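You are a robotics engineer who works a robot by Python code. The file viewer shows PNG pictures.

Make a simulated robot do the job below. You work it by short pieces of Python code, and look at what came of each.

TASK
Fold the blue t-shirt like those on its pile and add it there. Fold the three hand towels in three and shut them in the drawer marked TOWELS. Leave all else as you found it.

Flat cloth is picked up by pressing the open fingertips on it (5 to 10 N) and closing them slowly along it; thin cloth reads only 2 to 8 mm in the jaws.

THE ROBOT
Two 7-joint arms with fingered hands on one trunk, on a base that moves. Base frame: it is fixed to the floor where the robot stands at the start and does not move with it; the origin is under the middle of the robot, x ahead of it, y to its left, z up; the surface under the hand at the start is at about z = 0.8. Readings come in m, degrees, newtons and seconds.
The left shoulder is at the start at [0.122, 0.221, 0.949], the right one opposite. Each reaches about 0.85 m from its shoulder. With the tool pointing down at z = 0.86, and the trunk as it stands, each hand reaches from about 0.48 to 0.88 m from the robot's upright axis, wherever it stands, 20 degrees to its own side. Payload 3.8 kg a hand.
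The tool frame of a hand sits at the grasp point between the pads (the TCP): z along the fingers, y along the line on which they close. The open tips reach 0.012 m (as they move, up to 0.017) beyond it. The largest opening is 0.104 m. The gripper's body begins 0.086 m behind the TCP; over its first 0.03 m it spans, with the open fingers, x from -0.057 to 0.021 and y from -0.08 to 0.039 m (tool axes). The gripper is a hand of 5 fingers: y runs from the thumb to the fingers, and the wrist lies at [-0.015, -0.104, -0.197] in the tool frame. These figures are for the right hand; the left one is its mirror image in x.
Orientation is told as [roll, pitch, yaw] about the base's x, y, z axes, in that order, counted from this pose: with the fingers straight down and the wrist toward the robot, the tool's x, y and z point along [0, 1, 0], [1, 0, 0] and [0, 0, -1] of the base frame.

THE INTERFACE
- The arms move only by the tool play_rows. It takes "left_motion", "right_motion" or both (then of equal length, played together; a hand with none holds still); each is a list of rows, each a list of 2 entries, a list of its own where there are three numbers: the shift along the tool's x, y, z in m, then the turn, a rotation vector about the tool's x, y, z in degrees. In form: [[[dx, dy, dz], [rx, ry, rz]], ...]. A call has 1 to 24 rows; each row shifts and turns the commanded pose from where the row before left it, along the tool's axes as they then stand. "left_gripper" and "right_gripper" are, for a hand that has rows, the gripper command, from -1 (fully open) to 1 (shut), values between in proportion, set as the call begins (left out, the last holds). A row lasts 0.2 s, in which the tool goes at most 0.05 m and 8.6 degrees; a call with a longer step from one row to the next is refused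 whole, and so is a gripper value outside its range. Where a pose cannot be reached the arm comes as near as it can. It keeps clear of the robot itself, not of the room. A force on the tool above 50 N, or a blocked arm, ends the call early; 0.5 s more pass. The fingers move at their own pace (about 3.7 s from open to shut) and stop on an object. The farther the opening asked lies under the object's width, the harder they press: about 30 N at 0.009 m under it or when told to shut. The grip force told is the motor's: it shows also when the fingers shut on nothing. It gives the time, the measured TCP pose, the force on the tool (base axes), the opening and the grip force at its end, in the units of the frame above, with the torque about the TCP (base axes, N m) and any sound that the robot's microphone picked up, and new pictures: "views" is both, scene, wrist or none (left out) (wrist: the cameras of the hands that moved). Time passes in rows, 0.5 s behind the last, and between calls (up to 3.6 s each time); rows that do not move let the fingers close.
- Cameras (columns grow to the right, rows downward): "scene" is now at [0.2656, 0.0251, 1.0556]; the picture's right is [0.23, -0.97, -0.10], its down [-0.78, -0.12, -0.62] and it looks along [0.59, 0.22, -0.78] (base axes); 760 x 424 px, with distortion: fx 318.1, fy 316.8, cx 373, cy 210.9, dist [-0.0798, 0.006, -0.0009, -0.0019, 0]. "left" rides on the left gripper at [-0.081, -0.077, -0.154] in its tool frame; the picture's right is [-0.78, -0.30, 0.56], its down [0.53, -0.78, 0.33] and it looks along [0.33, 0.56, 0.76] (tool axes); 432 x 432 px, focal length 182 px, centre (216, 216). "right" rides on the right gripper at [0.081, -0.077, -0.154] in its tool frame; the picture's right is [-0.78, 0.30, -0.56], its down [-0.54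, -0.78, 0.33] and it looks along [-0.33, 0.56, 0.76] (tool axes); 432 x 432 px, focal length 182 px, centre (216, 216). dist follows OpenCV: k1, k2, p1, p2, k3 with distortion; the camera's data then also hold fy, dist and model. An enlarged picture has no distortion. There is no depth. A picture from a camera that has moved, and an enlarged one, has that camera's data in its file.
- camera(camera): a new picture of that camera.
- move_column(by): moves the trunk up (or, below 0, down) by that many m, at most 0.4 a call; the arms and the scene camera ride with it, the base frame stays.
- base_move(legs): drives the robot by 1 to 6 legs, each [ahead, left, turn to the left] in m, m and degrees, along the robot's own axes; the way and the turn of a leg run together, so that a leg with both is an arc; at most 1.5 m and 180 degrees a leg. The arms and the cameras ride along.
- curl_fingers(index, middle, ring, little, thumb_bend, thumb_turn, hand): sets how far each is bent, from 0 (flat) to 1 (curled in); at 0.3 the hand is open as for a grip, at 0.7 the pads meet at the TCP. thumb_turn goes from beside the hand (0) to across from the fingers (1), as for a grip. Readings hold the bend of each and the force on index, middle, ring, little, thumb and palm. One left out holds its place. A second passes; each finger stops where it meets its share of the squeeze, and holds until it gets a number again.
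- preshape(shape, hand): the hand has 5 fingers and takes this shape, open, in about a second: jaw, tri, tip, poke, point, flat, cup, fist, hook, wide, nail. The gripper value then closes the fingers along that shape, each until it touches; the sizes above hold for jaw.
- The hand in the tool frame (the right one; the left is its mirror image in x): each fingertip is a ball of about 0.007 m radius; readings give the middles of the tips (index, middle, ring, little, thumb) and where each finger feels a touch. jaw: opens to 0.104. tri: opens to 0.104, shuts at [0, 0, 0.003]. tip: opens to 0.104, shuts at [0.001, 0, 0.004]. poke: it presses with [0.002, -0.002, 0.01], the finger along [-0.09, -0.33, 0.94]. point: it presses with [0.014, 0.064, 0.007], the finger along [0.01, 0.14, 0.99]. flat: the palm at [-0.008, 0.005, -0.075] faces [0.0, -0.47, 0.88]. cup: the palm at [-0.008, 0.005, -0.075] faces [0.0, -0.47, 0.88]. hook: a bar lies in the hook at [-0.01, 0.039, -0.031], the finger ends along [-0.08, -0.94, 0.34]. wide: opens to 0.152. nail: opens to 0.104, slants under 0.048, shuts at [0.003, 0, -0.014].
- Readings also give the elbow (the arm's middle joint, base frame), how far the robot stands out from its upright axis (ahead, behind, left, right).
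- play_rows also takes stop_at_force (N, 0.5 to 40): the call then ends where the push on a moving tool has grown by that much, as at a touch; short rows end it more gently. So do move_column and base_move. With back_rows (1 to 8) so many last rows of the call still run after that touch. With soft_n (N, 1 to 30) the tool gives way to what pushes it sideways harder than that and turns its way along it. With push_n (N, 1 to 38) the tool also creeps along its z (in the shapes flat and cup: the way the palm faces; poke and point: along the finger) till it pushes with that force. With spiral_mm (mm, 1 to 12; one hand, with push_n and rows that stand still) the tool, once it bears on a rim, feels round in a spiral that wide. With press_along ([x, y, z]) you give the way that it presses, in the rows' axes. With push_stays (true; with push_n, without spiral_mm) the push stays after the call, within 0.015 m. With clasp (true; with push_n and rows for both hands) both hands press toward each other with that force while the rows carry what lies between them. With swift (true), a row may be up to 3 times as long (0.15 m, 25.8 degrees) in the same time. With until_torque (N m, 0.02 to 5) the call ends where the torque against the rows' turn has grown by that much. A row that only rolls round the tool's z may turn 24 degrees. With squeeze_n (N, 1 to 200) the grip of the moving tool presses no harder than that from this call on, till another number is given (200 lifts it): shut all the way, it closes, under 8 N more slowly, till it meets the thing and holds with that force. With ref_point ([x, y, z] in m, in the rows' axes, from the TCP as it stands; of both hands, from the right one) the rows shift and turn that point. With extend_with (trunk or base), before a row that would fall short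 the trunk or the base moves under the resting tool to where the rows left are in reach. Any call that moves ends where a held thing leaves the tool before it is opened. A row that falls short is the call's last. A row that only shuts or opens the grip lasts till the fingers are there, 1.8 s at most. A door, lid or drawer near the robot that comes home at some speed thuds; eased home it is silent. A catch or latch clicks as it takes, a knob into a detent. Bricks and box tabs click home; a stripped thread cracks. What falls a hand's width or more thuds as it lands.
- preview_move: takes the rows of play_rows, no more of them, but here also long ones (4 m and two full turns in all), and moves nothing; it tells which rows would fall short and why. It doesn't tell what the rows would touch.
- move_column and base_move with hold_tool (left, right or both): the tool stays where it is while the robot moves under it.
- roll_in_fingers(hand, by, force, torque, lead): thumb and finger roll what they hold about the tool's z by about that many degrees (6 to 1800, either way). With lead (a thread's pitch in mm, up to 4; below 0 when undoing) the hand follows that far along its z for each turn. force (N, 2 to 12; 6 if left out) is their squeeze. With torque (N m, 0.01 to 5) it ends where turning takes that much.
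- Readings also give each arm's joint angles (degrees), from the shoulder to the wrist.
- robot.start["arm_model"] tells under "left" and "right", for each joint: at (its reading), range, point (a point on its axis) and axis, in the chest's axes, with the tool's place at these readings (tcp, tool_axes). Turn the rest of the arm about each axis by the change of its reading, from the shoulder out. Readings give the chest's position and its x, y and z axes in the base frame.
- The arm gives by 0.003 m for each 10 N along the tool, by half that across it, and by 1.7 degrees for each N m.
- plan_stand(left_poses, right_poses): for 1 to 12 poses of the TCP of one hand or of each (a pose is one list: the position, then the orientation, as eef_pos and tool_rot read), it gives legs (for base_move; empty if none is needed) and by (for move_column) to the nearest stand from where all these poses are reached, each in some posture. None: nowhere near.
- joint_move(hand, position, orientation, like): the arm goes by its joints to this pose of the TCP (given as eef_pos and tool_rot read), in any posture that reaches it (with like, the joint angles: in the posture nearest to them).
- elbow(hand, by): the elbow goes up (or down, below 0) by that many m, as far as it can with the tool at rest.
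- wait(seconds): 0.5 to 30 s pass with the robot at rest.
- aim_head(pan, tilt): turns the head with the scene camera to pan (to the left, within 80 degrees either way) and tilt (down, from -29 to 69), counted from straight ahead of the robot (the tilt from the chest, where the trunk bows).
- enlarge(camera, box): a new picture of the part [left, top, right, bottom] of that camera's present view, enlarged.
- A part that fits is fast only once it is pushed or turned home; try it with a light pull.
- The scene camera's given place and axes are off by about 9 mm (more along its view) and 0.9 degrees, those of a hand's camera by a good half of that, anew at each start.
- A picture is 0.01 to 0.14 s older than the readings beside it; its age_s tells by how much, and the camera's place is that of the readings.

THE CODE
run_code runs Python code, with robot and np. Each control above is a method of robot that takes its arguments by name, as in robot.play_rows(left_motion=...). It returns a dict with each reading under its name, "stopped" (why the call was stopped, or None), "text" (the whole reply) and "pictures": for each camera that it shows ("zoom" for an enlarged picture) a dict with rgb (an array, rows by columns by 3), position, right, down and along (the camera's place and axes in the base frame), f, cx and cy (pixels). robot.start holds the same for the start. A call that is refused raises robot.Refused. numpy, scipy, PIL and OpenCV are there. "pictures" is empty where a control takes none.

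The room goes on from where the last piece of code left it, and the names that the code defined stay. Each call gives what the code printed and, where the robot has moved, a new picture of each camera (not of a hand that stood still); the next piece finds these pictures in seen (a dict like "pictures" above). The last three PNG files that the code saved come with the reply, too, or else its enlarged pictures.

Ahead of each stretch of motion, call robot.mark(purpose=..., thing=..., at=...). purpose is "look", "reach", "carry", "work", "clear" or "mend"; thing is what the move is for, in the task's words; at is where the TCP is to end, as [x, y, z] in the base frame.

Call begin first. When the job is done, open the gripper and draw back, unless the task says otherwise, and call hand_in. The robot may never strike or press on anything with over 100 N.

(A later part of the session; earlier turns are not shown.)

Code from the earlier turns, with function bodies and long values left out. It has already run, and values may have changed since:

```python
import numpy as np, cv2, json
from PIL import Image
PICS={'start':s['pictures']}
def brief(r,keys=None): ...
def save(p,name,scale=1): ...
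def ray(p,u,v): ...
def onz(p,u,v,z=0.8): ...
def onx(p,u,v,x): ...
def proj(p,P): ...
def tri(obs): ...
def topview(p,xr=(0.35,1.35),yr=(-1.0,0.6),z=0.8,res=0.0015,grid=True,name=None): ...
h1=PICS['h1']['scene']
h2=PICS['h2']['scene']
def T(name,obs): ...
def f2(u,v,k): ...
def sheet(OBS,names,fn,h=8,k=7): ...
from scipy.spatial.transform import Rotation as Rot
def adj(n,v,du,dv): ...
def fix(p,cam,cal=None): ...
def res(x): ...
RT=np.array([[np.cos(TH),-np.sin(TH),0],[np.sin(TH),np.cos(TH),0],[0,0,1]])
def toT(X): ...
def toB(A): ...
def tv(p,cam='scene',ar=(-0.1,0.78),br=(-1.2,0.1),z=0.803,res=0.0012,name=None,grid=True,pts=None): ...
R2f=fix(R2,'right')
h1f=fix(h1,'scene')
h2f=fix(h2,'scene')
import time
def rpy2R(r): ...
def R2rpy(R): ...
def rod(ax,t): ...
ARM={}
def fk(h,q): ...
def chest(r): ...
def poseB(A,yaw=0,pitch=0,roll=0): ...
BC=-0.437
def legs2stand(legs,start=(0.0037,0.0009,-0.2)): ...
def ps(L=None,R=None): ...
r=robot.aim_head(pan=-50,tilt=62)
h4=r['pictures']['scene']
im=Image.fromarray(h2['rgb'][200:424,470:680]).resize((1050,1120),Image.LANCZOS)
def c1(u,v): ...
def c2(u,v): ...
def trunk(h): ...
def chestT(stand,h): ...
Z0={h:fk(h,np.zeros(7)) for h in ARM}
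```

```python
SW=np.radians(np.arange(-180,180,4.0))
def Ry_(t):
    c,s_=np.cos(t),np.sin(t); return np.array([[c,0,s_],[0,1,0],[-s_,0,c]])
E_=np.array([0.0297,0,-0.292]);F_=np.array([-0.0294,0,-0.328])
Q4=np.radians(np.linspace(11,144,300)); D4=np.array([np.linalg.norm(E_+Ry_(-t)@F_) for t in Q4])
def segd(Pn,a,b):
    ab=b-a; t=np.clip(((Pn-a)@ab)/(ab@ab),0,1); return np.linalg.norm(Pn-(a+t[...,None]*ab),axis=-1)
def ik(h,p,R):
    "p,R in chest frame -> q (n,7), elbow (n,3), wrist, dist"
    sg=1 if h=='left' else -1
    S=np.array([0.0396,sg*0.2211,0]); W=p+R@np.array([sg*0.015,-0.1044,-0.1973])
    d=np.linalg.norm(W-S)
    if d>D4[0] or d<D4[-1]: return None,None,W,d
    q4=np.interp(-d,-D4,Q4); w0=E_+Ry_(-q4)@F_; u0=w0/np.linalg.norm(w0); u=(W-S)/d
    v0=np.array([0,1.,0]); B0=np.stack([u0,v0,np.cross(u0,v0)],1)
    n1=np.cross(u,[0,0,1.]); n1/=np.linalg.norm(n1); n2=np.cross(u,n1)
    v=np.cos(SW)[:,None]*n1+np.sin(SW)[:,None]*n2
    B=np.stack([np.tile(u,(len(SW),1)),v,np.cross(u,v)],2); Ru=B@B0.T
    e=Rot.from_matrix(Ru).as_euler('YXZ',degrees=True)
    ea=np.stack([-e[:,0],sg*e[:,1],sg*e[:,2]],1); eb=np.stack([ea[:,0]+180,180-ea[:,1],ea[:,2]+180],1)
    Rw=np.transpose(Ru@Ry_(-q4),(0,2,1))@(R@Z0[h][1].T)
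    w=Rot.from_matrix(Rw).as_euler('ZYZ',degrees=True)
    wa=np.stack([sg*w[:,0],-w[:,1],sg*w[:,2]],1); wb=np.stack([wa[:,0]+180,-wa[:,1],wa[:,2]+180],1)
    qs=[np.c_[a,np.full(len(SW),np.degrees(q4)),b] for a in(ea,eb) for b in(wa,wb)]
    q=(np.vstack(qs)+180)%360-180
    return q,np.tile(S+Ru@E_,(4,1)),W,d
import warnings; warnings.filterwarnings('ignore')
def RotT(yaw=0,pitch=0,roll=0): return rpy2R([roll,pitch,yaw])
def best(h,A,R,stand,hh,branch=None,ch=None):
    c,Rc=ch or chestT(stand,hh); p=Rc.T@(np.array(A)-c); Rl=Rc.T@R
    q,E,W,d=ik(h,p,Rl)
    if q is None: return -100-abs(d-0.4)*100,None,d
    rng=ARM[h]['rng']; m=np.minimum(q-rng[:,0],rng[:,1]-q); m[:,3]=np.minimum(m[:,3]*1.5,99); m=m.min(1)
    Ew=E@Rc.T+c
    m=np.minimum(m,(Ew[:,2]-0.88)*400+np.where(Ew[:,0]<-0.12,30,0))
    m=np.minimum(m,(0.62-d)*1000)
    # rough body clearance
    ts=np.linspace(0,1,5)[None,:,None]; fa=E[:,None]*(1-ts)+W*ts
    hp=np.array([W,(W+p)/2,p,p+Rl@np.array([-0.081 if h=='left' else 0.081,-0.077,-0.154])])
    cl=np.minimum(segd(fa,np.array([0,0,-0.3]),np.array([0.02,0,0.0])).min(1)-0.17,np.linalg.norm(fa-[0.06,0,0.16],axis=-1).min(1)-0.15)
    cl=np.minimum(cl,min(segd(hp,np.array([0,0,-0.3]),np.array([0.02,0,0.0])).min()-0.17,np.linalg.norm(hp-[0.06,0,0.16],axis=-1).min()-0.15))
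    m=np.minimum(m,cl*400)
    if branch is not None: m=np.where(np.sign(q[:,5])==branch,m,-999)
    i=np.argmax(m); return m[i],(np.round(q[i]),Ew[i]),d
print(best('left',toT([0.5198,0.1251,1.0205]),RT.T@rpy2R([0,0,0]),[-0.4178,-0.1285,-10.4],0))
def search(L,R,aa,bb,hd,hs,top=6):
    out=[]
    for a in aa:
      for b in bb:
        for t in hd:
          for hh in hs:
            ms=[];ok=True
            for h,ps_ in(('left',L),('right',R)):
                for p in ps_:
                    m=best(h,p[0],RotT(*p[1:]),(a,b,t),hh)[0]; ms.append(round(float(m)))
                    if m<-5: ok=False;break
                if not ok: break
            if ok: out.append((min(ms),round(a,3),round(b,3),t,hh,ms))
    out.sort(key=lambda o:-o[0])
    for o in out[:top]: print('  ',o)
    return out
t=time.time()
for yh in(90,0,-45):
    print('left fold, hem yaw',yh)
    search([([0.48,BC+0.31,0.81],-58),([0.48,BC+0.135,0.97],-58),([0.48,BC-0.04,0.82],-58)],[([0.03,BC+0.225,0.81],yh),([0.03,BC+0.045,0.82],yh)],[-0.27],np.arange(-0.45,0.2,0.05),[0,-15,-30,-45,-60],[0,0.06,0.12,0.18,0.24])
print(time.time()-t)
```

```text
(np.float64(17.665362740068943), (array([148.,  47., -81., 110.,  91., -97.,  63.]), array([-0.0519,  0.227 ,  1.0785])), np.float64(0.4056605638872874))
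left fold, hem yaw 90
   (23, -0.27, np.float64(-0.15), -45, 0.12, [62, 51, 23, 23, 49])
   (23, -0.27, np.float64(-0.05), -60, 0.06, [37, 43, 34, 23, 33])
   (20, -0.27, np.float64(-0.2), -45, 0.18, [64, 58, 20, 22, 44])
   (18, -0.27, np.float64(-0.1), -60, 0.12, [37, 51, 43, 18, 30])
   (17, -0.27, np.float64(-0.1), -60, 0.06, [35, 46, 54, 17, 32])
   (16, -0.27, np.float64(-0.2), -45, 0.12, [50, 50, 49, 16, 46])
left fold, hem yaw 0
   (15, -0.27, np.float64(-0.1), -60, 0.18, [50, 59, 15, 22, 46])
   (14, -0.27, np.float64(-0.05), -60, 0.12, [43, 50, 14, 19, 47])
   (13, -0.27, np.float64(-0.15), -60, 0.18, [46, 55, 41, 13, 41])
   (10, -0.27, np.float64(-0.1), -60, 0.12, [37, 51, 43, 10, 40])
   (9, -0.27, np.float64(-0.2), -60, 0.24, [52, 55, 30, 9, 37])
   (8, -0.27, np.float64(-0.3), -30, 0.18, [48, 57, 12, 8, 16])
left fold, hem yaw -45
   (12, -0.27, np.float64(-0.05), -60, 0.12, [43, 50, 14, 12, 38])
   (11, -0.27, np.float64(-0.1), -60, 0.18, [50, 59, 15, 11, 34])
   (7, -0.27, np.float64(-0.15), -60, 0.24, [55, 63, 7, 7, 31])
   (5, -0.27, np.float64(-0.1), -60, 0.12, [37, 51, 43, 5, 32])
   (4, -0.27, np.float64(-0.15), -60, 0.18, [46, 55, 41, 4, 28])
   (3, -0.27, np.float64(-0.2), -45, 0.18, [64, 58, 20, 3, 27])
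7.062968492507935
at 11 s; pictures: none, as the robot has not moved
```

```python
for yh in(-90,-110):
  for ys in (58,40):
    print('right fold, hem yaw',yh,ys)
    search([([0.03,BC-0.225,0.81],yh),([0.03,BC-0.045,0.82],yh)],[([0.47,BC-0.31,0.81],ys),([0.47,BC-0.135,0.97],ys),([0.47,BC+0.04,0.82],ys)],[-0.26],np.arange(-0.56,-0.4,0.03),[0,10,20,30],[0.03,0.06,0.09,0.12,0.15,0.18,0.21],top=4)
for yh in(90,110):
    print('left fold')
    search([([0.47,BC+0.31,0.81],-58),([0.47,BC+0.135,0.97],-58),([0.47,BC-0.04,0.82],-58)],[([0.03,BC+0.225,0.81],yh),([0.03,BC+0.045,0.82],yh)],[-0.28],np.arange(-0.35,-0.2,0.03),[-20,-30,-40],[0.03,0.06,0.09,0.12,0.15,0.18,0.21],top=6)
```

```text
right fold, hem yaw -90 58
   (18, -0.26, np.float64(-0.5), 20, 0.18, [18, 23, 28, 55, 19])
   (17, -0.26, np.float64(-0.56), 30, 0.18, [17, 35, 59, 58, 35])
   (17, -0.26, np.float64(-0.56), 30, 0.21, [20, 40, 48, 60, 17])
   (17, -0.26, np.float64(-0.5), 20, 0.15, [18, 17, 42, 53, 35])
right fold, hem yaw -90 40
   (20, -0.26, np.float64(-0.56), 30, 0.21, [20, 40, 72, 62, 34])
   (19, -0.26, np.float64(-0.53), 20, 0.18, [19, 28, 65, 58, 27])
   (19, -0.26, np.float64(-0.5), 20, 0.21, [19, 28, 41, 62, 21])
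   (18, -0.26, np.float64(-0.5), 20, 0.18, [18, 23, 58, 59, 39])
right fold, hem yaw -110 58
   (20, -0.26, np.float64(-0.53), 20, 0.15, [20, 37, 50, 54, 25])
   (19, -0.26, np.float64(-0.53), 20, 0.12, [19, 31, 55, 51, 39])
   (19, -0.26, np.float64(-0.47), 10, 0.12, [19, 20, 21, 45, 20])
   (17, -0.26, np.float64(-0.56), 20, 0.12, [17, 32, 57, 52, 27])
right fold, hem yaw -110 40
   (23, -0.26, np.float64(-0.56), 20, 0.15, [23, 37, 68, 55, 30])
   (20, -0.26, np.float64(-0.53), 20, 0.15, [20, 37, 68, 56, 43])
   (20, -0.26, np.float64(-0.53), 20, 0.18, [20, 43, 65, 58, 27])
   (20, -0.26, np.float64(-0.5), 10, 0.12, [20, 25, 60, 54, 29])
left fold
   (22, -0.28, np.float64(-0.23), -40, 0.15, [61, 55, 33, 22, 47])
   (19, -0.28, np.float64(-0.29), -30, 0.15, [58, 54, 23, 19, 40])
   (18, -0.28, np.float64(-0.35), -20, 0.12, [42, 50, 22, 18, 21])
   (17, -0.28, np.float64(-0.32), -30, 0.15, [56, 53, 35, 17, 34])
   (17, -0.28, np.float64(-0.32), -30, 0.18, [44, 57, 19, 17, 40])
   (17, -0.28, np.float64(-0.26), -40, 0.15, [59, 54, 46, 17, 44])
left fold
   (22, -0.28, np.float64(-0.26), -30, 0.12, [59, 52, 24, 22, 50])
   (21, -0.28, np.float64(-0.23), -30, 0.09, [56, 48, 22, 21, 47])
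   (19, -0.28, np.float64(-0.26), -30, 0.09, [57, 48, 36, 19, 47])
   (18, -0.28, np.float64(-0.32), -20, 0.09, [54, 48, 23, 18, 34])
   (17, -0.28, np.float64(-0.35), -20, 0.09, [51, 47, 35, 17, 28])
   (17, -0.28, np.float64(-0.35), -20, 0.12, [42, 50, 22, 17, 36])
at 11 s; pictures: none, as the robot has not moved
```

```python
ST={}
def upd(r):
    for k_,v in r.items():
        if k_ not in('pictures','text'): ST[k_]=v
    return r
def standT():
    x,y,h=ST['robot x, y, heading']; A=toT([x,y,0]); return np.array([A[0],A[1],h-10.2])
def curT(h): return toT(ST[h+'_eef_pos']),RT.T@rpy2R(ST[h+'_tool_rot'])
def chT():
    c,Rc=chest(ST); return toT(c),RT.T@Rc
def show(hands=('left','right')):
    print('stopped:',ST.get('stopped'),'| t',ST['time_s'],'| stand',np.round(standT(),3),'trunk',ST['trunk travel left (down, up)'])
    for h in hands:
        p,R=curT(h); print(f"{h}: p",np.round(p,4),'rpy',np.round(R2rpy(R),1),'F',np.round(RT.T@np.array(ST[h+'_contact_force']),1),'w',ST[h+'_gripper_width'],'grip',ST[h+'_grip_force'],'ff',ST[h+'_finger forces'],'elbow',np.round(toT(ST[h+'_elbow']),2),'q',np.round(ST[h+'_joint angles']).astype(int).tolist())
robot.mark(purpose="reach",thing="the blue t-shirt's left sleeve and hem",at=list(toB([0.47,BC+0.31,0.81])))
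r=upd(robot.move_column(by=-0.2)); show(); print(ST['chest position'],ST['chest axes'],ST['stands out'])
```

```text
stopped: None | t 13.6 | stand [ -0.418  -0.129 -10.4  ] trunk [-0.209, 0.247]
left: p [ 0.1109 -0.0972  1.1727] rpy [ -0.2  -0.1 -10.2] F [-0.2 -0.2  0.1] w 0.1037 grip 0.0 ff [0.0, 0.0, 0.1, 0.1, 0.1, 0.0] elbow [-0.05  0.16  1.14] q [96, 31, -43, 102, 58, -116, 49]
right: p [ 0.0026 -0.5318  1.081 ] rpy [-0.1 -0.4 -9.8] F [ 0.3 -0.1  0.3] w 0.1037 grip 0.1 ff [0.0, 0.0, 0.0, 0.0, 0.0, 0.0] elbow [-0.36 -0.64  1.11] q [70, 74, -31, 116, -106, 91, -146]
[0.0153, 0.0001, 1.1371] [[0.9874, 0.0, -0.1582], [0.0, 1.0, 0.0], [0.1582, 0.0, 0.9874]] [0.59, 0.32, 0.43, 0.57]
at 14 s; pictures: scene, right, left
```

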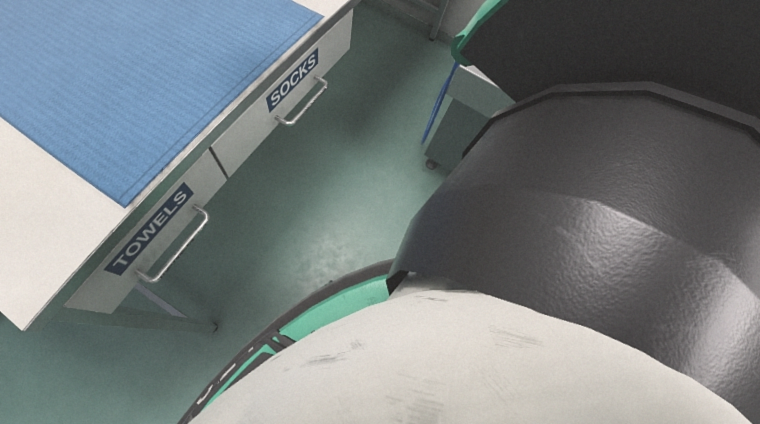

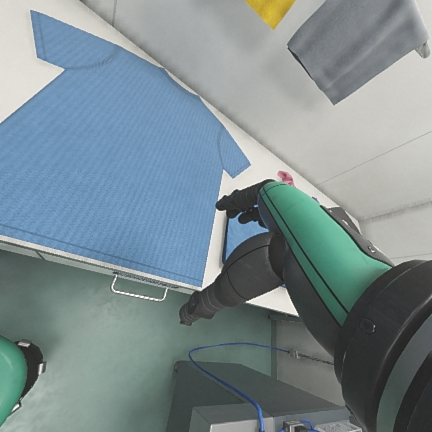

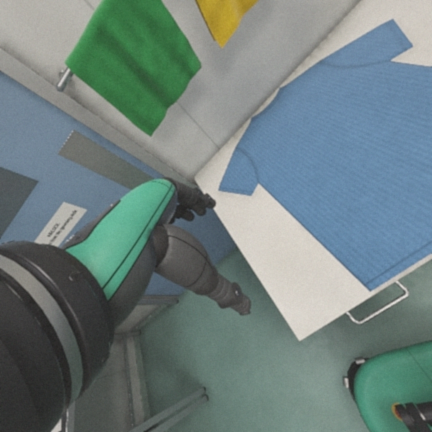

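```python
from scipy.interpolate import PchipInterpolator, CubicSpline
from scipy.spatial.transform import Slerp
TRK=[(0,0.082,0.9646,23.4),(0.15,0.0116,1.1371,9.1),(0.35,-0.0314,1.3406,0.4)]
def trunk(h):
    t=np.array(TRK); f=lambda k_: np.polyval(np.polyfit(t[:,0],t[:,k_],2),h)
    return np.array([f(1),0,f(2)]),f(3)
def torows(p0,R0_,poses):
    rows=[];p,R=np.array(p0),R0_
    for p1,R1 in poses:
        rows.append([[round(float(v),5) for v in R.T@(np.array(p1)-p)],[round(float(v),3) for v in np.degrees(Rot.from_matrix(R.T@R1).as_rotvec())]]); p,R=np.array(p1),R1
    return rows
def curve(wps):
    "wps: list of (p,R); returns function of s in[0,1] and cost-length"
    Pn=np.array([w[0] for w in wps],float); Rs=Rot.from_matrix(np.array([w[1] for w in wps]))
    dl=np.linalg.norm(np.diff(Pn,axis=0),axis=1); da=np.degrees((Rs[:-1].inv()*Rs[1:]).magnitude())
    d=np.maximum(np.maximum(dl,da*0.05/8.6),1e-4); s_=np.r_[0,np.cumsum(d)]/d.sum()
    fp=PchipInterpolator(s_,Pn) if len(wps)>2 else (lambda t: Pn[0]+(Pn[1]-Pn[0])*t)
    sl=Slerp(s_,Rs)
    return (lambda t:(np.array(fp(t)),sl(min(max(t,0),s_[-1])).as_matrix())),d.sum()
def ease(n,e=0.25):
    t=(np.arange(n)+0.5)/n; v=np.minimum(1,np.minimum(t/e,(1-t)/e)*0.75+0.25) if e>0 else np.ones(n)
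    return np.cumsum(v)/v.sum()
def W(A,yaw=0,pitch=0,roll=0): return (np.array(A,float),RotT(yaw,pitch,roll))
def plan(step=0.04,e=0.25,n=None,**hw):
    cs={h:curve([curT(h)]+list(w)) for h,w in hw.items()}
    n=n or max(1,int(np.ceil(max(c[1] for c in cs.values())/step)))
    while True:
        poses={h:[c[0](t) for t in ease(n,e)] for h,c in cs.items()}
        rows={h:torows(*curT(h),poses[h]) for h in cs}
        if all(np.linalg.norm(r_[0])<=min(0.0495,step*1.25) and np.linalg.norm(r_[1])<=8.5 for h in rows for r_ in rows[h]): return rows,poses
        n+=1
def pv(rows):
    n=len(next(iter(rows.values())))
    if n>24:
        idx=np.unique(np.round(np.linspace(0,n-1,24)).astype(int)); new={}
        for h in rows:
            p,R=curT(h); ps_=[]
            for sh,tu in rows[h]:
                p=p+R@np.array(sh); R=R@Rot.from_rotvec(np.radians(tu)).as_matrix(); ps_.append((p,R))
            new[h]=torows(*curT(h),[ps_[i] for i in idx])
        rows=new
    r=robot.preview_move(**{h+'_motion':v for h,v in rows.items()}); return r
def play(rows,grip=None,**kw):
    n=len(next(iter(rows.values()))); k_=int(np.ceil(n/24)); cuts=np.round(np.linspace(0,n,k_+1)).astype(int)
    for i in range(k_):
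        a={h+'_motion':v[cuts[i]:cuts[i+1]] for h,v in rows.items()}
        if i==0:
            for h,g in (grip or {}).items(): a[h+'_gripper']=g
        r=upd(robot.play_rows(**a,**kw))
        if r['stopped']: print('STOPPED',r['stopped']); break
    return r
def virt(stand,poses):
    "poses for a virtual stand -> same robot-relative poses at the present stand"
    s0_=standT(); Rz=Rot.from_euler('z',s0_[2]-stand[2],degrees=True).as_matrix()
    return [(np.r_[s0_[:2],0]+Rz@(p-np.r_[stand[0],stand[1],0]),Rz@R) for p,R in poses]
def pvv(stand,**hw):
    rows={h:torows(*curT(h),virt(stand,w)) for h,w in hw.items()}
    r=robot.preview_move(**{h+'_motion':v for h,v in rows.items()}); print(r['text']); return r
def margins(stand,hh,**hw):
    for h,w in hw.items():
        print(h,[(round(float(b[0])),round(float(b[2]),2)) for b in [best(h,p,R,stand,hh) for p,R in w]])
def foldposes(sg,aS=0.47,yS=58,yH=90):
    far=[W([aS,BC+sg*0.31,0.88],-sg*yS),W([aS,BC+sg*0.31,0.81],-sg*yS),W([aS,BC+sg*0.135,0.97],-sg*yS),W([aS,BC-sg*0.04,0.82],-sg*yS)]
    near=[W([0.03,BC+sg*0.225,0.88],sg*yH),W([0.03,BC+sg*0.225,0.81],sg*yH),W([0.03,BC+sg*0.135,0.89],sg*yH),W([0.03,BC+sg*0.045,0.82],sg*yH)]
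    return dict(left=far,right=near) if sg>0 else dict(left=near,right=far)
for st in[(-0.28,-0.29,-30),(-0.27,-0.27,-35),(-0.27,-0.24,-40)]:
    print(st); margins(st,0.15,**foldposes(1)); r=pvv(st,**foldposes(1))
for st in[(-0.26,-0.51,20),(-0.25,-0.53,20)]:
    print(st); margins(st,0.15,**foldposes(-1)); r=pvv(st,**foldposes(-1))
print(r.keys())
```

```text
(-0.28, -0.29, -30)
left [(54, 0.56), (46, 0.57), (55, 0.56), (0, 0.62)]
right [(19, 0.44), (23, 0.45), (24, 0.41), (47, 0.41)]
right hand would fall short: row 1, 2, 3, 4 (row 1: joint 7 at its end (1 is at the shoulder); short by 0.146 m and 28.0 degrees; another posture of the arm reaches the last pose; with extend_with the robot looks for a place from which the rows are in reach)
left fingertips at the last pose, as now bent (base frame): [[0.797, 0.177, 0.816], [0.806, 0.192, 0.814], [0.815, 0.206, 0.818], [0.819, 0.221, 0.837], [0.697, 0.238, 0.816]]
right fingertips at the last pose, as now bent (base frame): [[0.291, 0.114, 0.815], [0.306, 0.123, 0.814], [0.32, 0.132, 0.818], [0.334, 0.138, 0.837], [0.354, 0.015, 0.816]]
(-0.27, -0.27, -35)
left [(57, 0.54), (61, 0.55), (56, 0.54), (19, 0.6)]
right [(15, 0.44), (21, 0.45), (23, 0.41), (49, 0.42)]
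right hand would fall short: row 1, 2, 3, 4 (row 1: joint 7 at its end (1 is at the shoulder); short by 0.175 m and 34.0 degrees; another posture of the arm reaches the last pose; with extend_with the robot looks for a place from which the rows are in reach)
left fingertips at the last pose, as now bent (base frame): [[0.782, 0.224, 0.815], [0.789, 0.239, 0.814], [0.797, 0.254, 0.818], [0.8, 0.269, 0.837], [0.677, 0.276, 0.816]]
right fingertips at the last pose, as now bent (base frame): [[0.283, 0.117, 0.815], [0.297, 0.127, 0.814], [0.311, 0.137, 0.818], [0.324, 0.144, 0.837], [0.355, 0.024, 0.816]]
(-0.27, -0.24, -40)
left [(59, 0.52), (62, 0.54), (55, 0.53), (23, 0.6)]
right [(17, 0.44), (22, 0.45), (29, 0.42), (46, 0.44)]
right hand would fall short: row 1, 2, 3, 4 (row 1: joint 7 at its end (1 is at the shoulder); short by 0.232 m and 47.0 degrees; another posture of the arm reaches the last pose; with extend_with the robot looks for a place from which the rows are in reach)
left fingertips at the last pose, as now bent (base frame): [[0.779, 0.268, 0.815], [0.785, 0.283, 0.814], [0.791, 0.299, 0.818], [0.793, 0.314, 0.837], [0.669, 0.31, 0.816]]
right fingertips at the last pose, as now bent (base frame): [[0.292, 0.117, 0.815], [0.304, 0.129, 0.814], [0.317, 0.14, 0.818], [0.33, 0.148, 0.837], [0.371, 0.031, 0.816]]
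(-0.26, -0.51, 20)
left [(17, 0.43), (20, 0.45), (10, 0.38), (25, 0.36)]
right [(36, 0.58), (25, 0.59), (54, 0.57), (8, 0.61)]
right hand would fall short: row 1, 2, 3, 4 (row 1: joint 7 at its end (1 is at the shoulder); short by 0.175 m and 24.0 degrees; another posture of the arm reaches the last pose; with extend_with the robot looks for a place from which the rows are in reach)
left fingertips at the last pose, as now bent (base frame): [[0.261, -0.126, 0.816], [0.276, -0.133, 0.815], [0.292, -0.139, 0.819], [0.307, -0.142, 0.838], [0.307, -0.018, 0.817]]
right fingertips at the last pose, as now bent (base frame): [[0.771, -0.106, 0.815], [0.782, -0.119, 0.814], [0.793, -0.132, 0.818], [0.8, -0.145, 0.837], [0.682, -0.182, 0.816]]
(-0.25, -0.53, 20)
left [(11, 0.41), (16, 0.43), (7, 0.36), (26, 0.35)]
right [(50, 0.57), (39, 0.58), (55, 0.56), (11, 0.61)]
right hand would fall short: row 1, 2, 3, 4 (row 1: joint 7 at its end (1 is at the shoulder); short by 0.162 m and 23.0 degrees; another posture of the arm reaches the last pose; with extend_with the robot looks for a place from which the rows are in reach)
left fingertips at the last pose, as now bent (base frame): [[0.258, -0.103, 0.816], [0.274, -0.11, 0.815], [0.289, -0.117, 0.819], [0.304, -0.119, 0.838], [0.304, 0.004, 0.817]]
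right fingertips at the last pose, as now bent (base frame): [[0.769, -0.084, 0.815], [0.78, -0.096, 0.814], [0.79, -0.11, 0.818], [0.798, -0.123, 0.837], [0.68, -0.16, 0.816]]
dict_keys(['stopped', 'text', 'right hand would fall short', 'left fingertips at the last pose, as now bent (base frame)', 'right fingertips at the last pose, as now bent (base frame)', 'pictures'])
at 14 s; pictures: scene
```

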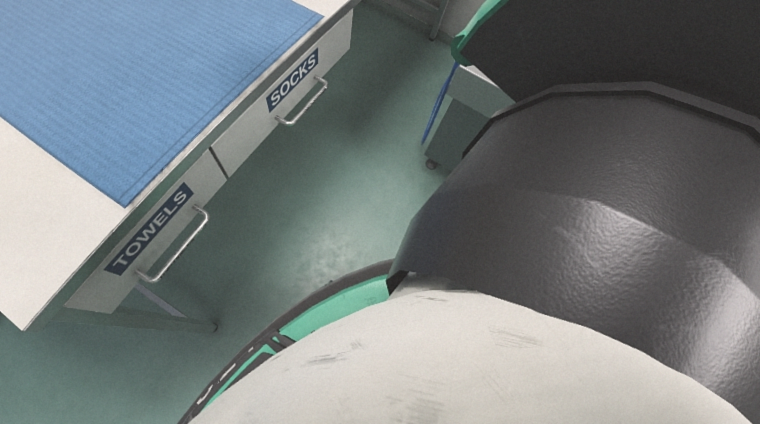

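```python
def leg(to,frm=None):
    f=standT() if frm is None else np.array(frm); d=np.array(to[:2])-f[:2]; h=np.radians(f[2]); t=np.radians(to[2]-f[2])
    dl=np.array([[np.cos(h),np.sin(h)],[-np.sin(h),np.cos(h)]])@d
    V=np.eye(2) if abs(t)<1e-4 else np.array([[np.sin(t),-(1-np.cos(t))],[1-np.cos(t),np.sin(t)]])/t
    u=np.linalg.solve(V,dl); return [round(float(u[0]),4),round(float(u[1]),4),round(float(np.degrees(t)),2)]
robot.mark(purpose="reach",thing="the blue t-shirt's left sleeve and hem",at=list(toB([0.47,BC+0.31,0.81])))
upd(robot.aim_head(pan=30,tilt=33))
lg=leg((-0.27,-0.275,-35)); print(lg)
r=upd(robot.base_move(legs=[lg])); show()
PICS['h5']=r['pictures']; h5=r['pictures']['scene']
tv(h5,name='a.png',br=(-0.9,0.1),res=0.001)
```

```text
[0.1944, -0.0787, -24.6]
stopped: None | t 18.1 | stand [ -0.27   -0.276 -35.5  ] trunk [-0.21, 0.246]
left: p [ 0.2247 -0.4742  1.1701] rpy [ -0.1   0.1 -35.3] F [ 0.  -0.3  0.3] w 0.1037 grip 0.1 ff [0.0, 0.0, 0.0, 0.1, 0.1, 0.0] elbow [ 0.19 -0.17  1.14] q [96, 31, -43, 102, 58, -115, 49]
right: p [-0.0587 -0.8215  1.0781] rpy [ -0.1  -0.2 -35. ] F [ 0.2  0.2 -0.1] w 0.1037 grip 0.0 ff [0.1, 0.1, 0.0, 0.0, 0.1, 0.0] elbow [-0.44 -0.77  1.1 ] q [70, 74, -31, 116, -106, 91, -146]
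at 18 s; pictures: scene, right, left, a.png
```

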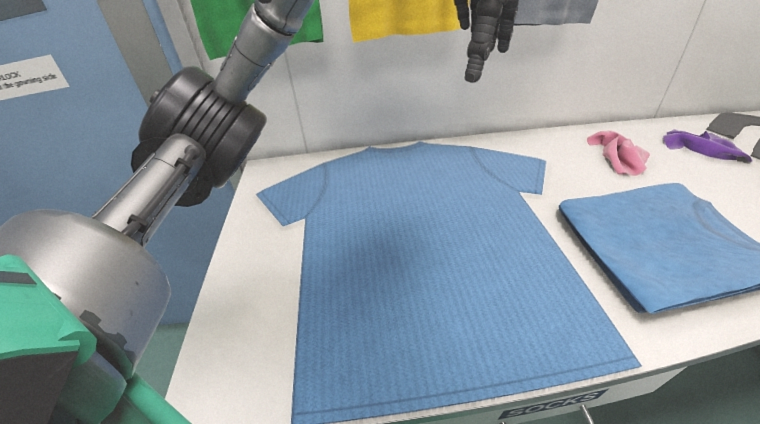

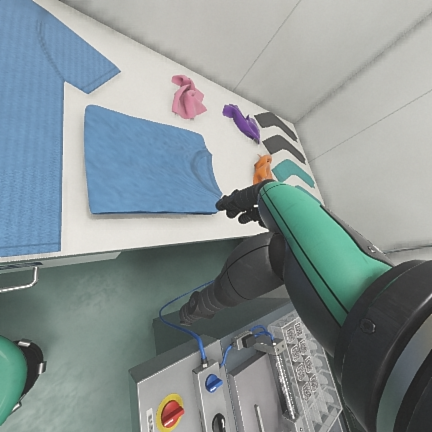

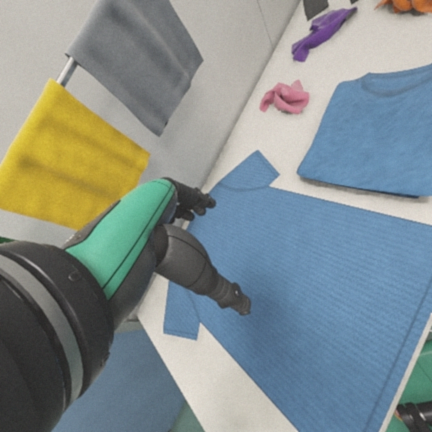

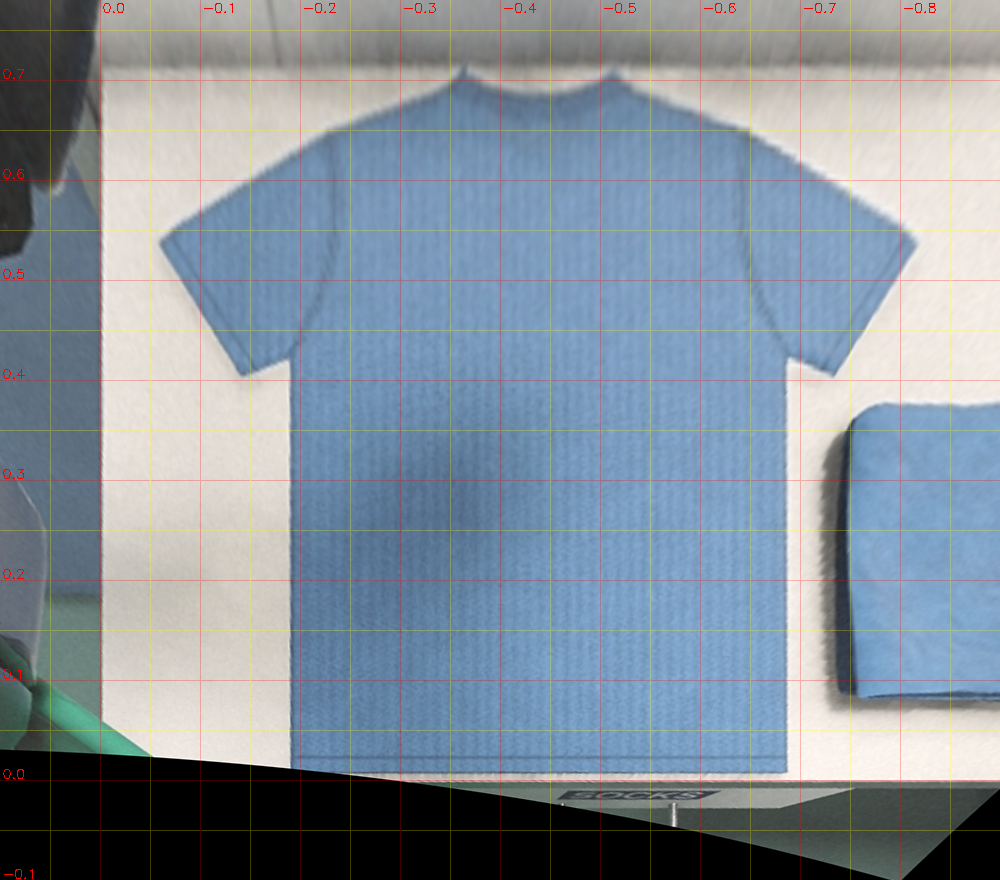

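```python
def gw(w): return float(np.clip(1-w/0.052,-1,1))
def jm(h,pose,like=None):
    p,R=pose
    if like is None: like=best(h,p,R,None,None,branch=-1,ch=chT())[1][0]
    print('like',like)
    return upd(robot.joint_move(hand=h,position=[float(v) for v in toB(p)],orientation=[float(v) for v in R2rpy(RT@R)],like=[float(v) for v in like]))
def marg(**hw):
    for h,w in hw.items():
        print(h,[(round(float(b[0])),round(float(b[2]),2)) for b in [best(h,p,R,None,None,branch=-1,ch=chT()) for p,R in w]])
cuffL=np.array([0.470,-0.101]); nL=np.array([0.534,-0.845])
gL=cuffL+nL*0.022
rows,poses=plan(left=[W([0.36,-0.25,1.0],-50),W([*gL,0.85],-58)])
print(pv(rows)['text']); marg(left=poses['left'][::3])
robot.mark(purpose="reach",thing="the blue t-shirt's left cuff",at=list(toB([*gL,0.85])))
play(rows,grip={'left':gw(0.036)}); show(['left'])
robot.mark(purpose="reach",thing="the blue t-shirt's left hem corner",at=list(toB([0.03,-0.212,0.85])))
r=jm('right',W([0.04,-0.27,0.97],80)); show(['right']); print(ST['left_fingertips'])
```

```text
every row is in reach
left fingertips at the last pose, as now bent (base frame): [[0.921, 0.122, 0.847], [0.935, 0.133, 0.846], [0.948, 0.144, 0.85], [0.957, 0.156, 0.869], [0.847, 0.213, 0.848]]
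left [(31, 0.43), (37, 0.39), (48, 0.4), (58, 0.46), (57, 0.54)]
stopped: None | t 22.0 | stand [ -0.271  -0.276 -35.5  ] trunk [-0.21, 0.246]
left: p [ 0.4813 -0.119   0.8504] rpy [ -0.2   0.  -57.8] F [-0.  -0.2  0.1] w 0.0347 grip 0.2 ff [0.0, 0.0, 0.1, 0.1, 0.1, 0.0] elbow [0.12 0.06 1.09] q [55, 78, -50, 65, 110, -56, -47]
like [ 138.    2. -112.  109.  153.  -31.  -45.]
stopped: None | t 27.7 | stand [ -0.271  -0.276 -35.5  ] trunk [-0.21, 0.246]
right: p [ 0.0404 -0.2698  0.9699] rpy [ 0.  -0.1 80.1] F [ 0.1 -0.1  0.2] w 0.1038 grip 0.1 ff [0.0, 0.0, 0.0, 0.0, 0.0, 0.0] elbow [-0.15 -0.62  1.29] q [134, 3, -109, 109, 145, -33, -39]
[[-0.0058, 0.0254, 0.004], [0.012, 0.0247, 0.004], [0.027, 0.0262, 0.0002], [0.042, 0.0278, -0.012], [0.0004, -0.0251, 0.003]]
at 28 s; pictures: scene, right, left
```

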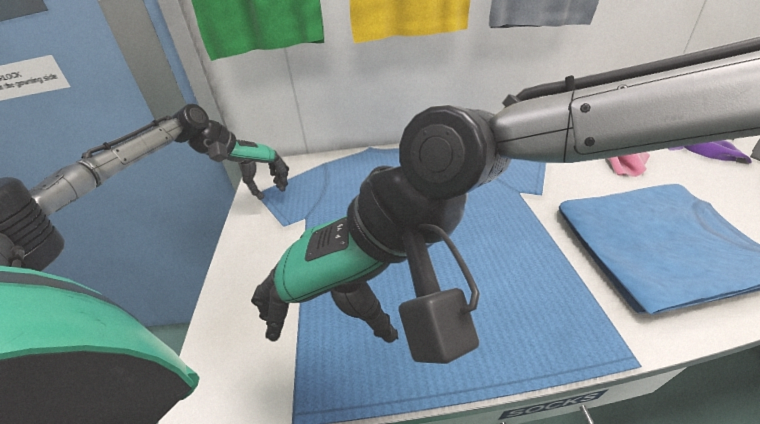

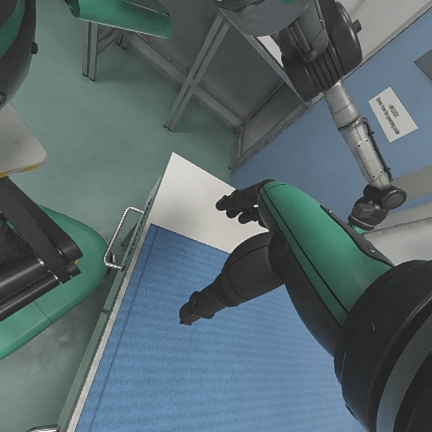

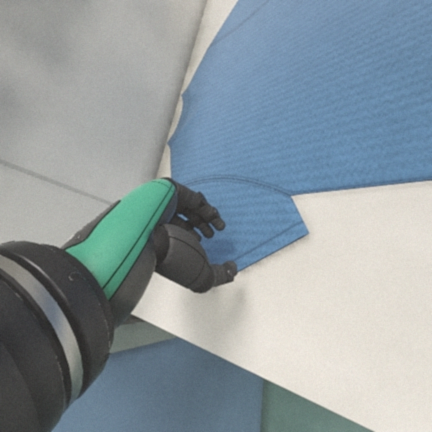

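```python
def tips(h,pose=None):
    p,R=pose or curT(h); return p+np.array(ST[h+'_fingertips'])@R.T
a_=tv(seen['left'],'left',ar=(0.35,0.65),br=(-0.3,0.0),res=0.0006,pts=tips('left'))
b_=tv(seen['right'],'right',ar=(-0.1,0.2),br=(-0.4,-0.1),res=0.0006)
Image.fromarray(np.hstack([a_[:500,:500],b_[:500,:500]])).save('a.png')
print(tips('left'))
def overlay(p,cam,pts,name,k=2,box=None):
    im=np.array(Image.fromarray(p['rgb']).resize((p['rgb'].shape[1]*k,p['rgb'].shape[0]*k),Image.LANCZOS))
    for u,v in proj(fix(p,cam),toB(np.array(pts))): cv2.circle(im,(int((u+0.5)*k),int((v+0.5)*k)),3,(255,0,0),-1)
    if box: im=im[box[1]*k:box[3]*k,box[0]*k:box[2]*k]
    Image.fromarray(im).save(name)
overlay(seen['left'],'left',tips('left'),'b.png',5,(140,150,340,320))
overlay(seen['scene'],'scene',np.vstack([tips('left'),tips('right')]),'c.png',4,(200,130,460,380))
```

```text
Traceback (most recent call last):
  File "code20", line 4, in <module>
    a_=tv(seen['left'],'left',ar=(0.35,0.65),br=(-0.3,0.0),res=0.0006,pts=tips('left'))
  File "code9", line 28, in tv
    for pt in (pts or []):
               ^^^^^^^^^
ValueError: The truth value of an array with more than one element is ambiguous. Use a.any() or a.all()
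at 28 s; pictures: none, as the robot has not moved
```

```python
a_=tv(seen['left'],'left',ar=(0.35,0.65),br=(-0.3,0.0),res=0.0006,pts=list(tips('left')))
b_=tv(seen['right'],'right',ar=(-0.1,0.2),br=(-0.4,-0.1),res=0.0006)
Image.fromarray(np.hstack([a_[:500,:500],b_[:500,:500]])).save('a.png')
print(tips('left'))
def overlay(p,cam,pts,name,k=2,box=None):
    im=np.array(Image.fromarray(p['rgb']).resize((p['rgb'].shape[1]*k,p['rgb'].shape[0]*k),Image.LANCZOS))
    for u,v in proj(fix(p,cam),toB(np.array(pts))): cv2.circle(im,(int((u+0.5)*k),int((v+0.5)*k)),3,(255,0,0),-1)
    if box: im=im[box[1]*k:box[3]*k,box[0]*k:box[2]*k]
    Image.fromarray(im).save(name)
overlay(seen['left'],'left',tips('left'),'b.png',5,(140,150,340,320))
overlay(seen['scene'],'scene',np.vstack([tips('left'),tips('right')]),'c.png',4,(200,130,460,380))
```

```text
[[ 0.4904 -0.1436  0.8461]
 [ 0.5051 -0.1335  0.846 ]
 [ 0.5186 -0.1268  0.8498]
 [ 0.5322 -0.1201  0.8619]
 [ 0.4687 -0.0975  0.8471]]
at 28 s; pictures: a.png, b.png, c.png
```

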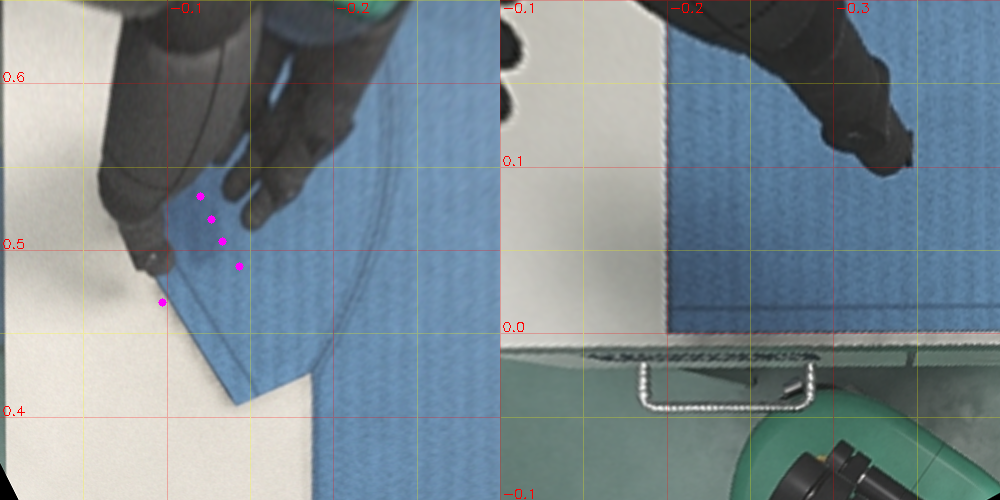

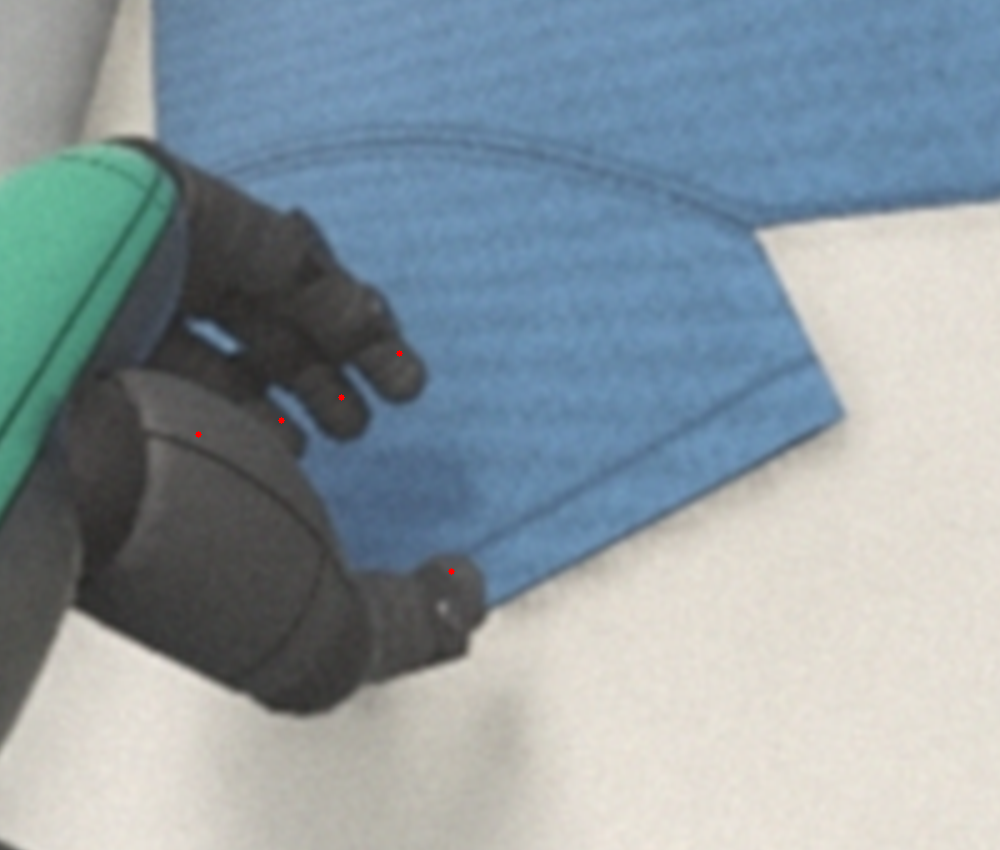

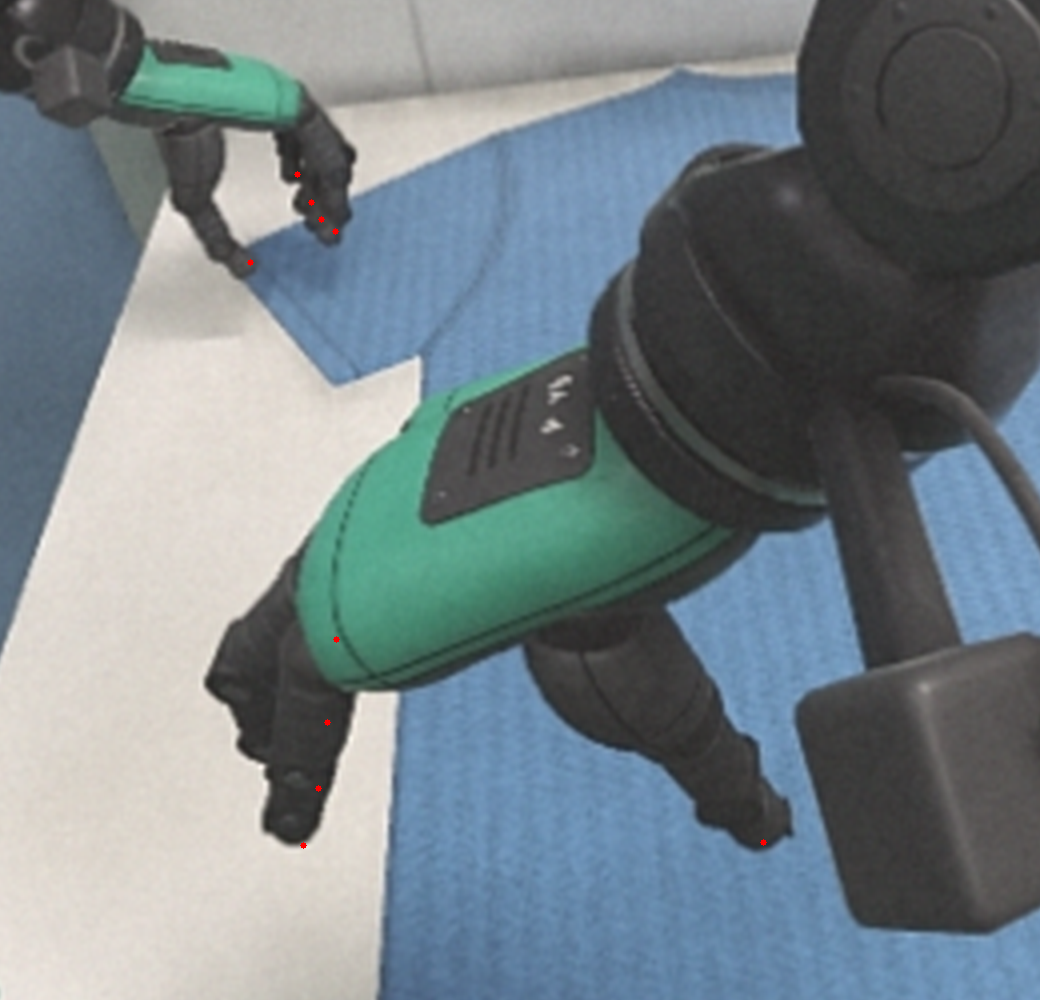

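```python
def still(n,hands): return {h:[[[0,0,0],[0,0,0]] for _ in range(n)] for h in hands}
def slide(h,dT,n,tail=0):
    R=curT(h)[1]; d=R.T@np.array(dT,float)/n
    return [[[float(v) for v in d],[0,0,0]] for _ in range(n)]+[[[0,0,0],[0,0,0]] for _ in range(tail)]
gL=cuffL+nL*0.027
gR=np.array([0.022,-0.225])
rows,poses=plan(step=0.03,left=[W([*gL,0.822],-58)],right=[W([*gR,0.87],90),W([*gR,0.822],90)])
print(pv(rows)['text'][:200],len(rows['left']))
robot.mark(purpose="reach",thing="the blue t-shirt's left cuff and hem corner",at=list(toB([*gR,0.814])))
play(rows,grip={'right':gw(0.036)}); show()
play(still(4,['left','right']),push_n=6); show()
```

```text
every row is in reach
left fingertips at the last pose, as now bent (base frame): [[0.903, 0.143, 0.818], [0.915, 0.154, 0.818], [0.928, 0.164, 0.823], [0.94, 0.172, 0.835], [0.874, 0.184, 0.819]]
rig 6
stopped: None | t 29.9 | stand [ -0.271  -0.276 -35.5  ] trunk [-0.21, 0.246]
left: p [ 0.4843 -0.1243  0.8223] rpy [  0.1  -0.3 -58.2] F [ 0.2 -0.2  0.4] w 0.0347 grip 0.1 ff [0.0, 0.0, 0.0, 0.0, 0.1, 0.0] elbow [0.13 0.05 1.08] q [54, 76, -51, 63, 111, -53, -50]
right: p [ 0.0218 -0.2248  0.8217] rpy [ 0.1 -0.  89.9] F [0.1 0.1 0.1] w 0.0374 grip 0.2 ff [0.0, 0.1, 0.0, 0.0, 0.0, 0.0] elbow [-0.09 -0.61  1.13] q [101, -4, -109, 102, 106, -37, -30]
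stopped: None | t 31.1 | stand [ -0.271  -0.276 -35.5  ] trunk [-0.21, 0.246]
left: p [ 0.4841 -0.1239  0.8138] rpy [  0.1  -0.3 -58.2] F [ 0.2 -0.2  1.2] w 0.0347 grip 0.0 ff [0.0, 0.1, 0.0, 0.1, 0.0, 0.1] elbow [0.13 0.05 1.07] q [53, 75, -51, 62, 112, -53, -51]
right: p [ 0.0221 -0.2247  0.8126] rpy [ 0.1 -0.  89.9] F [-0.1  0.  -0.1] w 0.0375 grip 0.1 ff [0.1, 0.0, 0.0, 0.0, 0.0, 0.0] elbow [-0.09 -0.61  1.12] q [100, -5, -110, 101, 105, -36, -30]
at 31 s; pictures: scene, right, left
```

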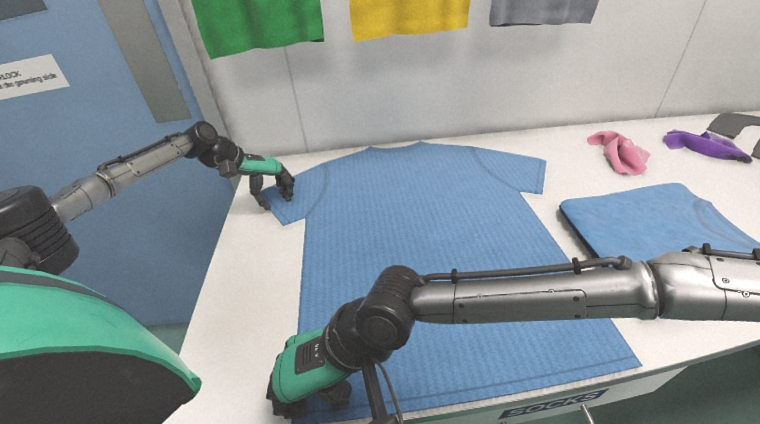

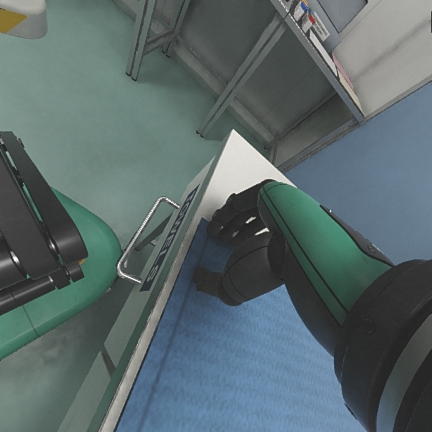

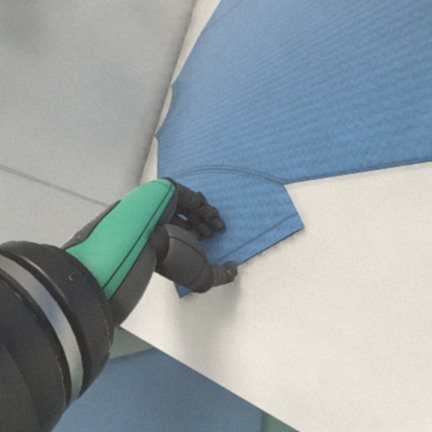

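```python
play(still(6,['left','right']),push_n=7); show()
def zoom(cam,box,name):
    r=robot.enlarge(camera=cam,box=list(box)); p=r['pictures']['zoom']; save(p,name); return p
zoom('left',(150,150,330,330),'a.png'); zoom('right',(140,160,320,340),'b.png')
```

```text
stopped: None | t 32.8 | stand [ -0.271  -0.276 -35.5  ] trunk [-0.21, 0.246]
left: p [ 0.4841 -0.1243  0.8126] rpy [  0.2  -0.7 -58.1] F [0.9 0.6 7.5] w 0.037 grip 0.1 ff [0.0, 0.1, 0.0, 0.1, 0.0, 0.0] elbow [0.13 0.05 1.07] q [53, 75, -51, 62, 112, -52, -52]
right: p [ 0.0215 -0.2242  0.8108] rpy [-0.1 -0.1 89.9] F [0.4 0.5 6.8] w 0.0293 grip 1.6 ff [0.1, 0.0, 0.1, 0.1, 0.0, 0.0] elbow [-0.09 -0.61  1.12] q [99, -5, -110, 101, 105, -36, -30]
at 33 s; pictures: scene, right, a.png, b.png
```

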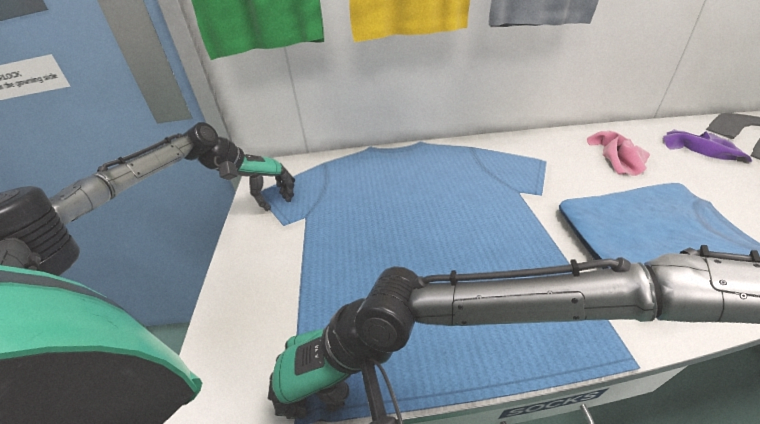

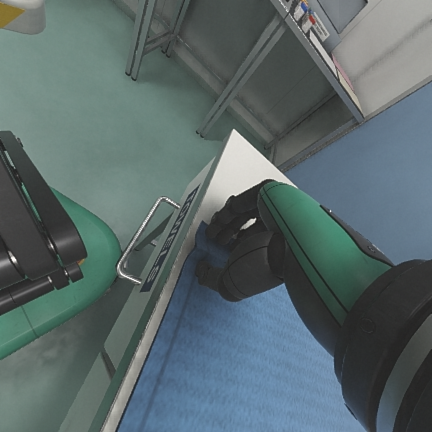

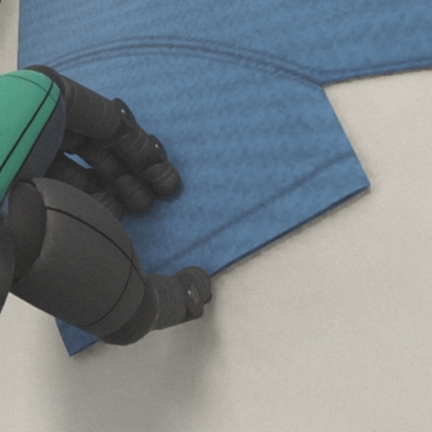

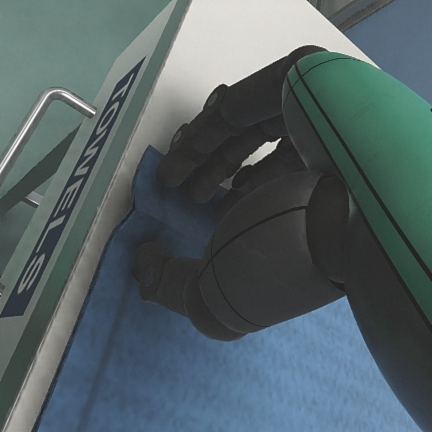

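```python
robot.mark(purpose="work",thing="pinch the blue t-shirt's left side",at=list(toB([0.022,-0.235,0.812])))
rows={'left':slide('left',[*(nL*0.014),0],7,3),'right':slide('right',[0,-0.012,0],7,3)}
play(rows,grip={'left':1,'right':1},push_n=7); show()
zoom('left',(150,150,330,330),'a.png'); zoom('right',(140,160,320,340),'b.png')
```

```text
stopped: None | t 35.3 | stand [ -0.271  -0.276 -35.5  ] trunk [-0.21, 0.246]
left: p [ 0.4914 -0.1357  0.8129] rpy [  0.2  -0.4 -58.2] F [-0.3 -0.2  5.4] w 0.0 grip 29.9 ff [0.0, 0.0, 0.0, 0.0, 0.0, 0.1] elbow [0.13 0.04 1.07] q [55, 72, -51, 60, 109, -54, -50]
right: p [ 0.0219 -0.2331  0.8107] rpy [-0.3 -0.6 90.1] F [2.3 6.3 7.9] w 0.005 grip 29.8 ff [0.0, 0.0, 0.0, 0.0, 0.0, 0.0] elbow [-0.09 -0.62  1.12] q [99, -3, -110, 102, 105, -36, -32]
at 36 s; pictures: scene, right, left, a.png, b.png
```

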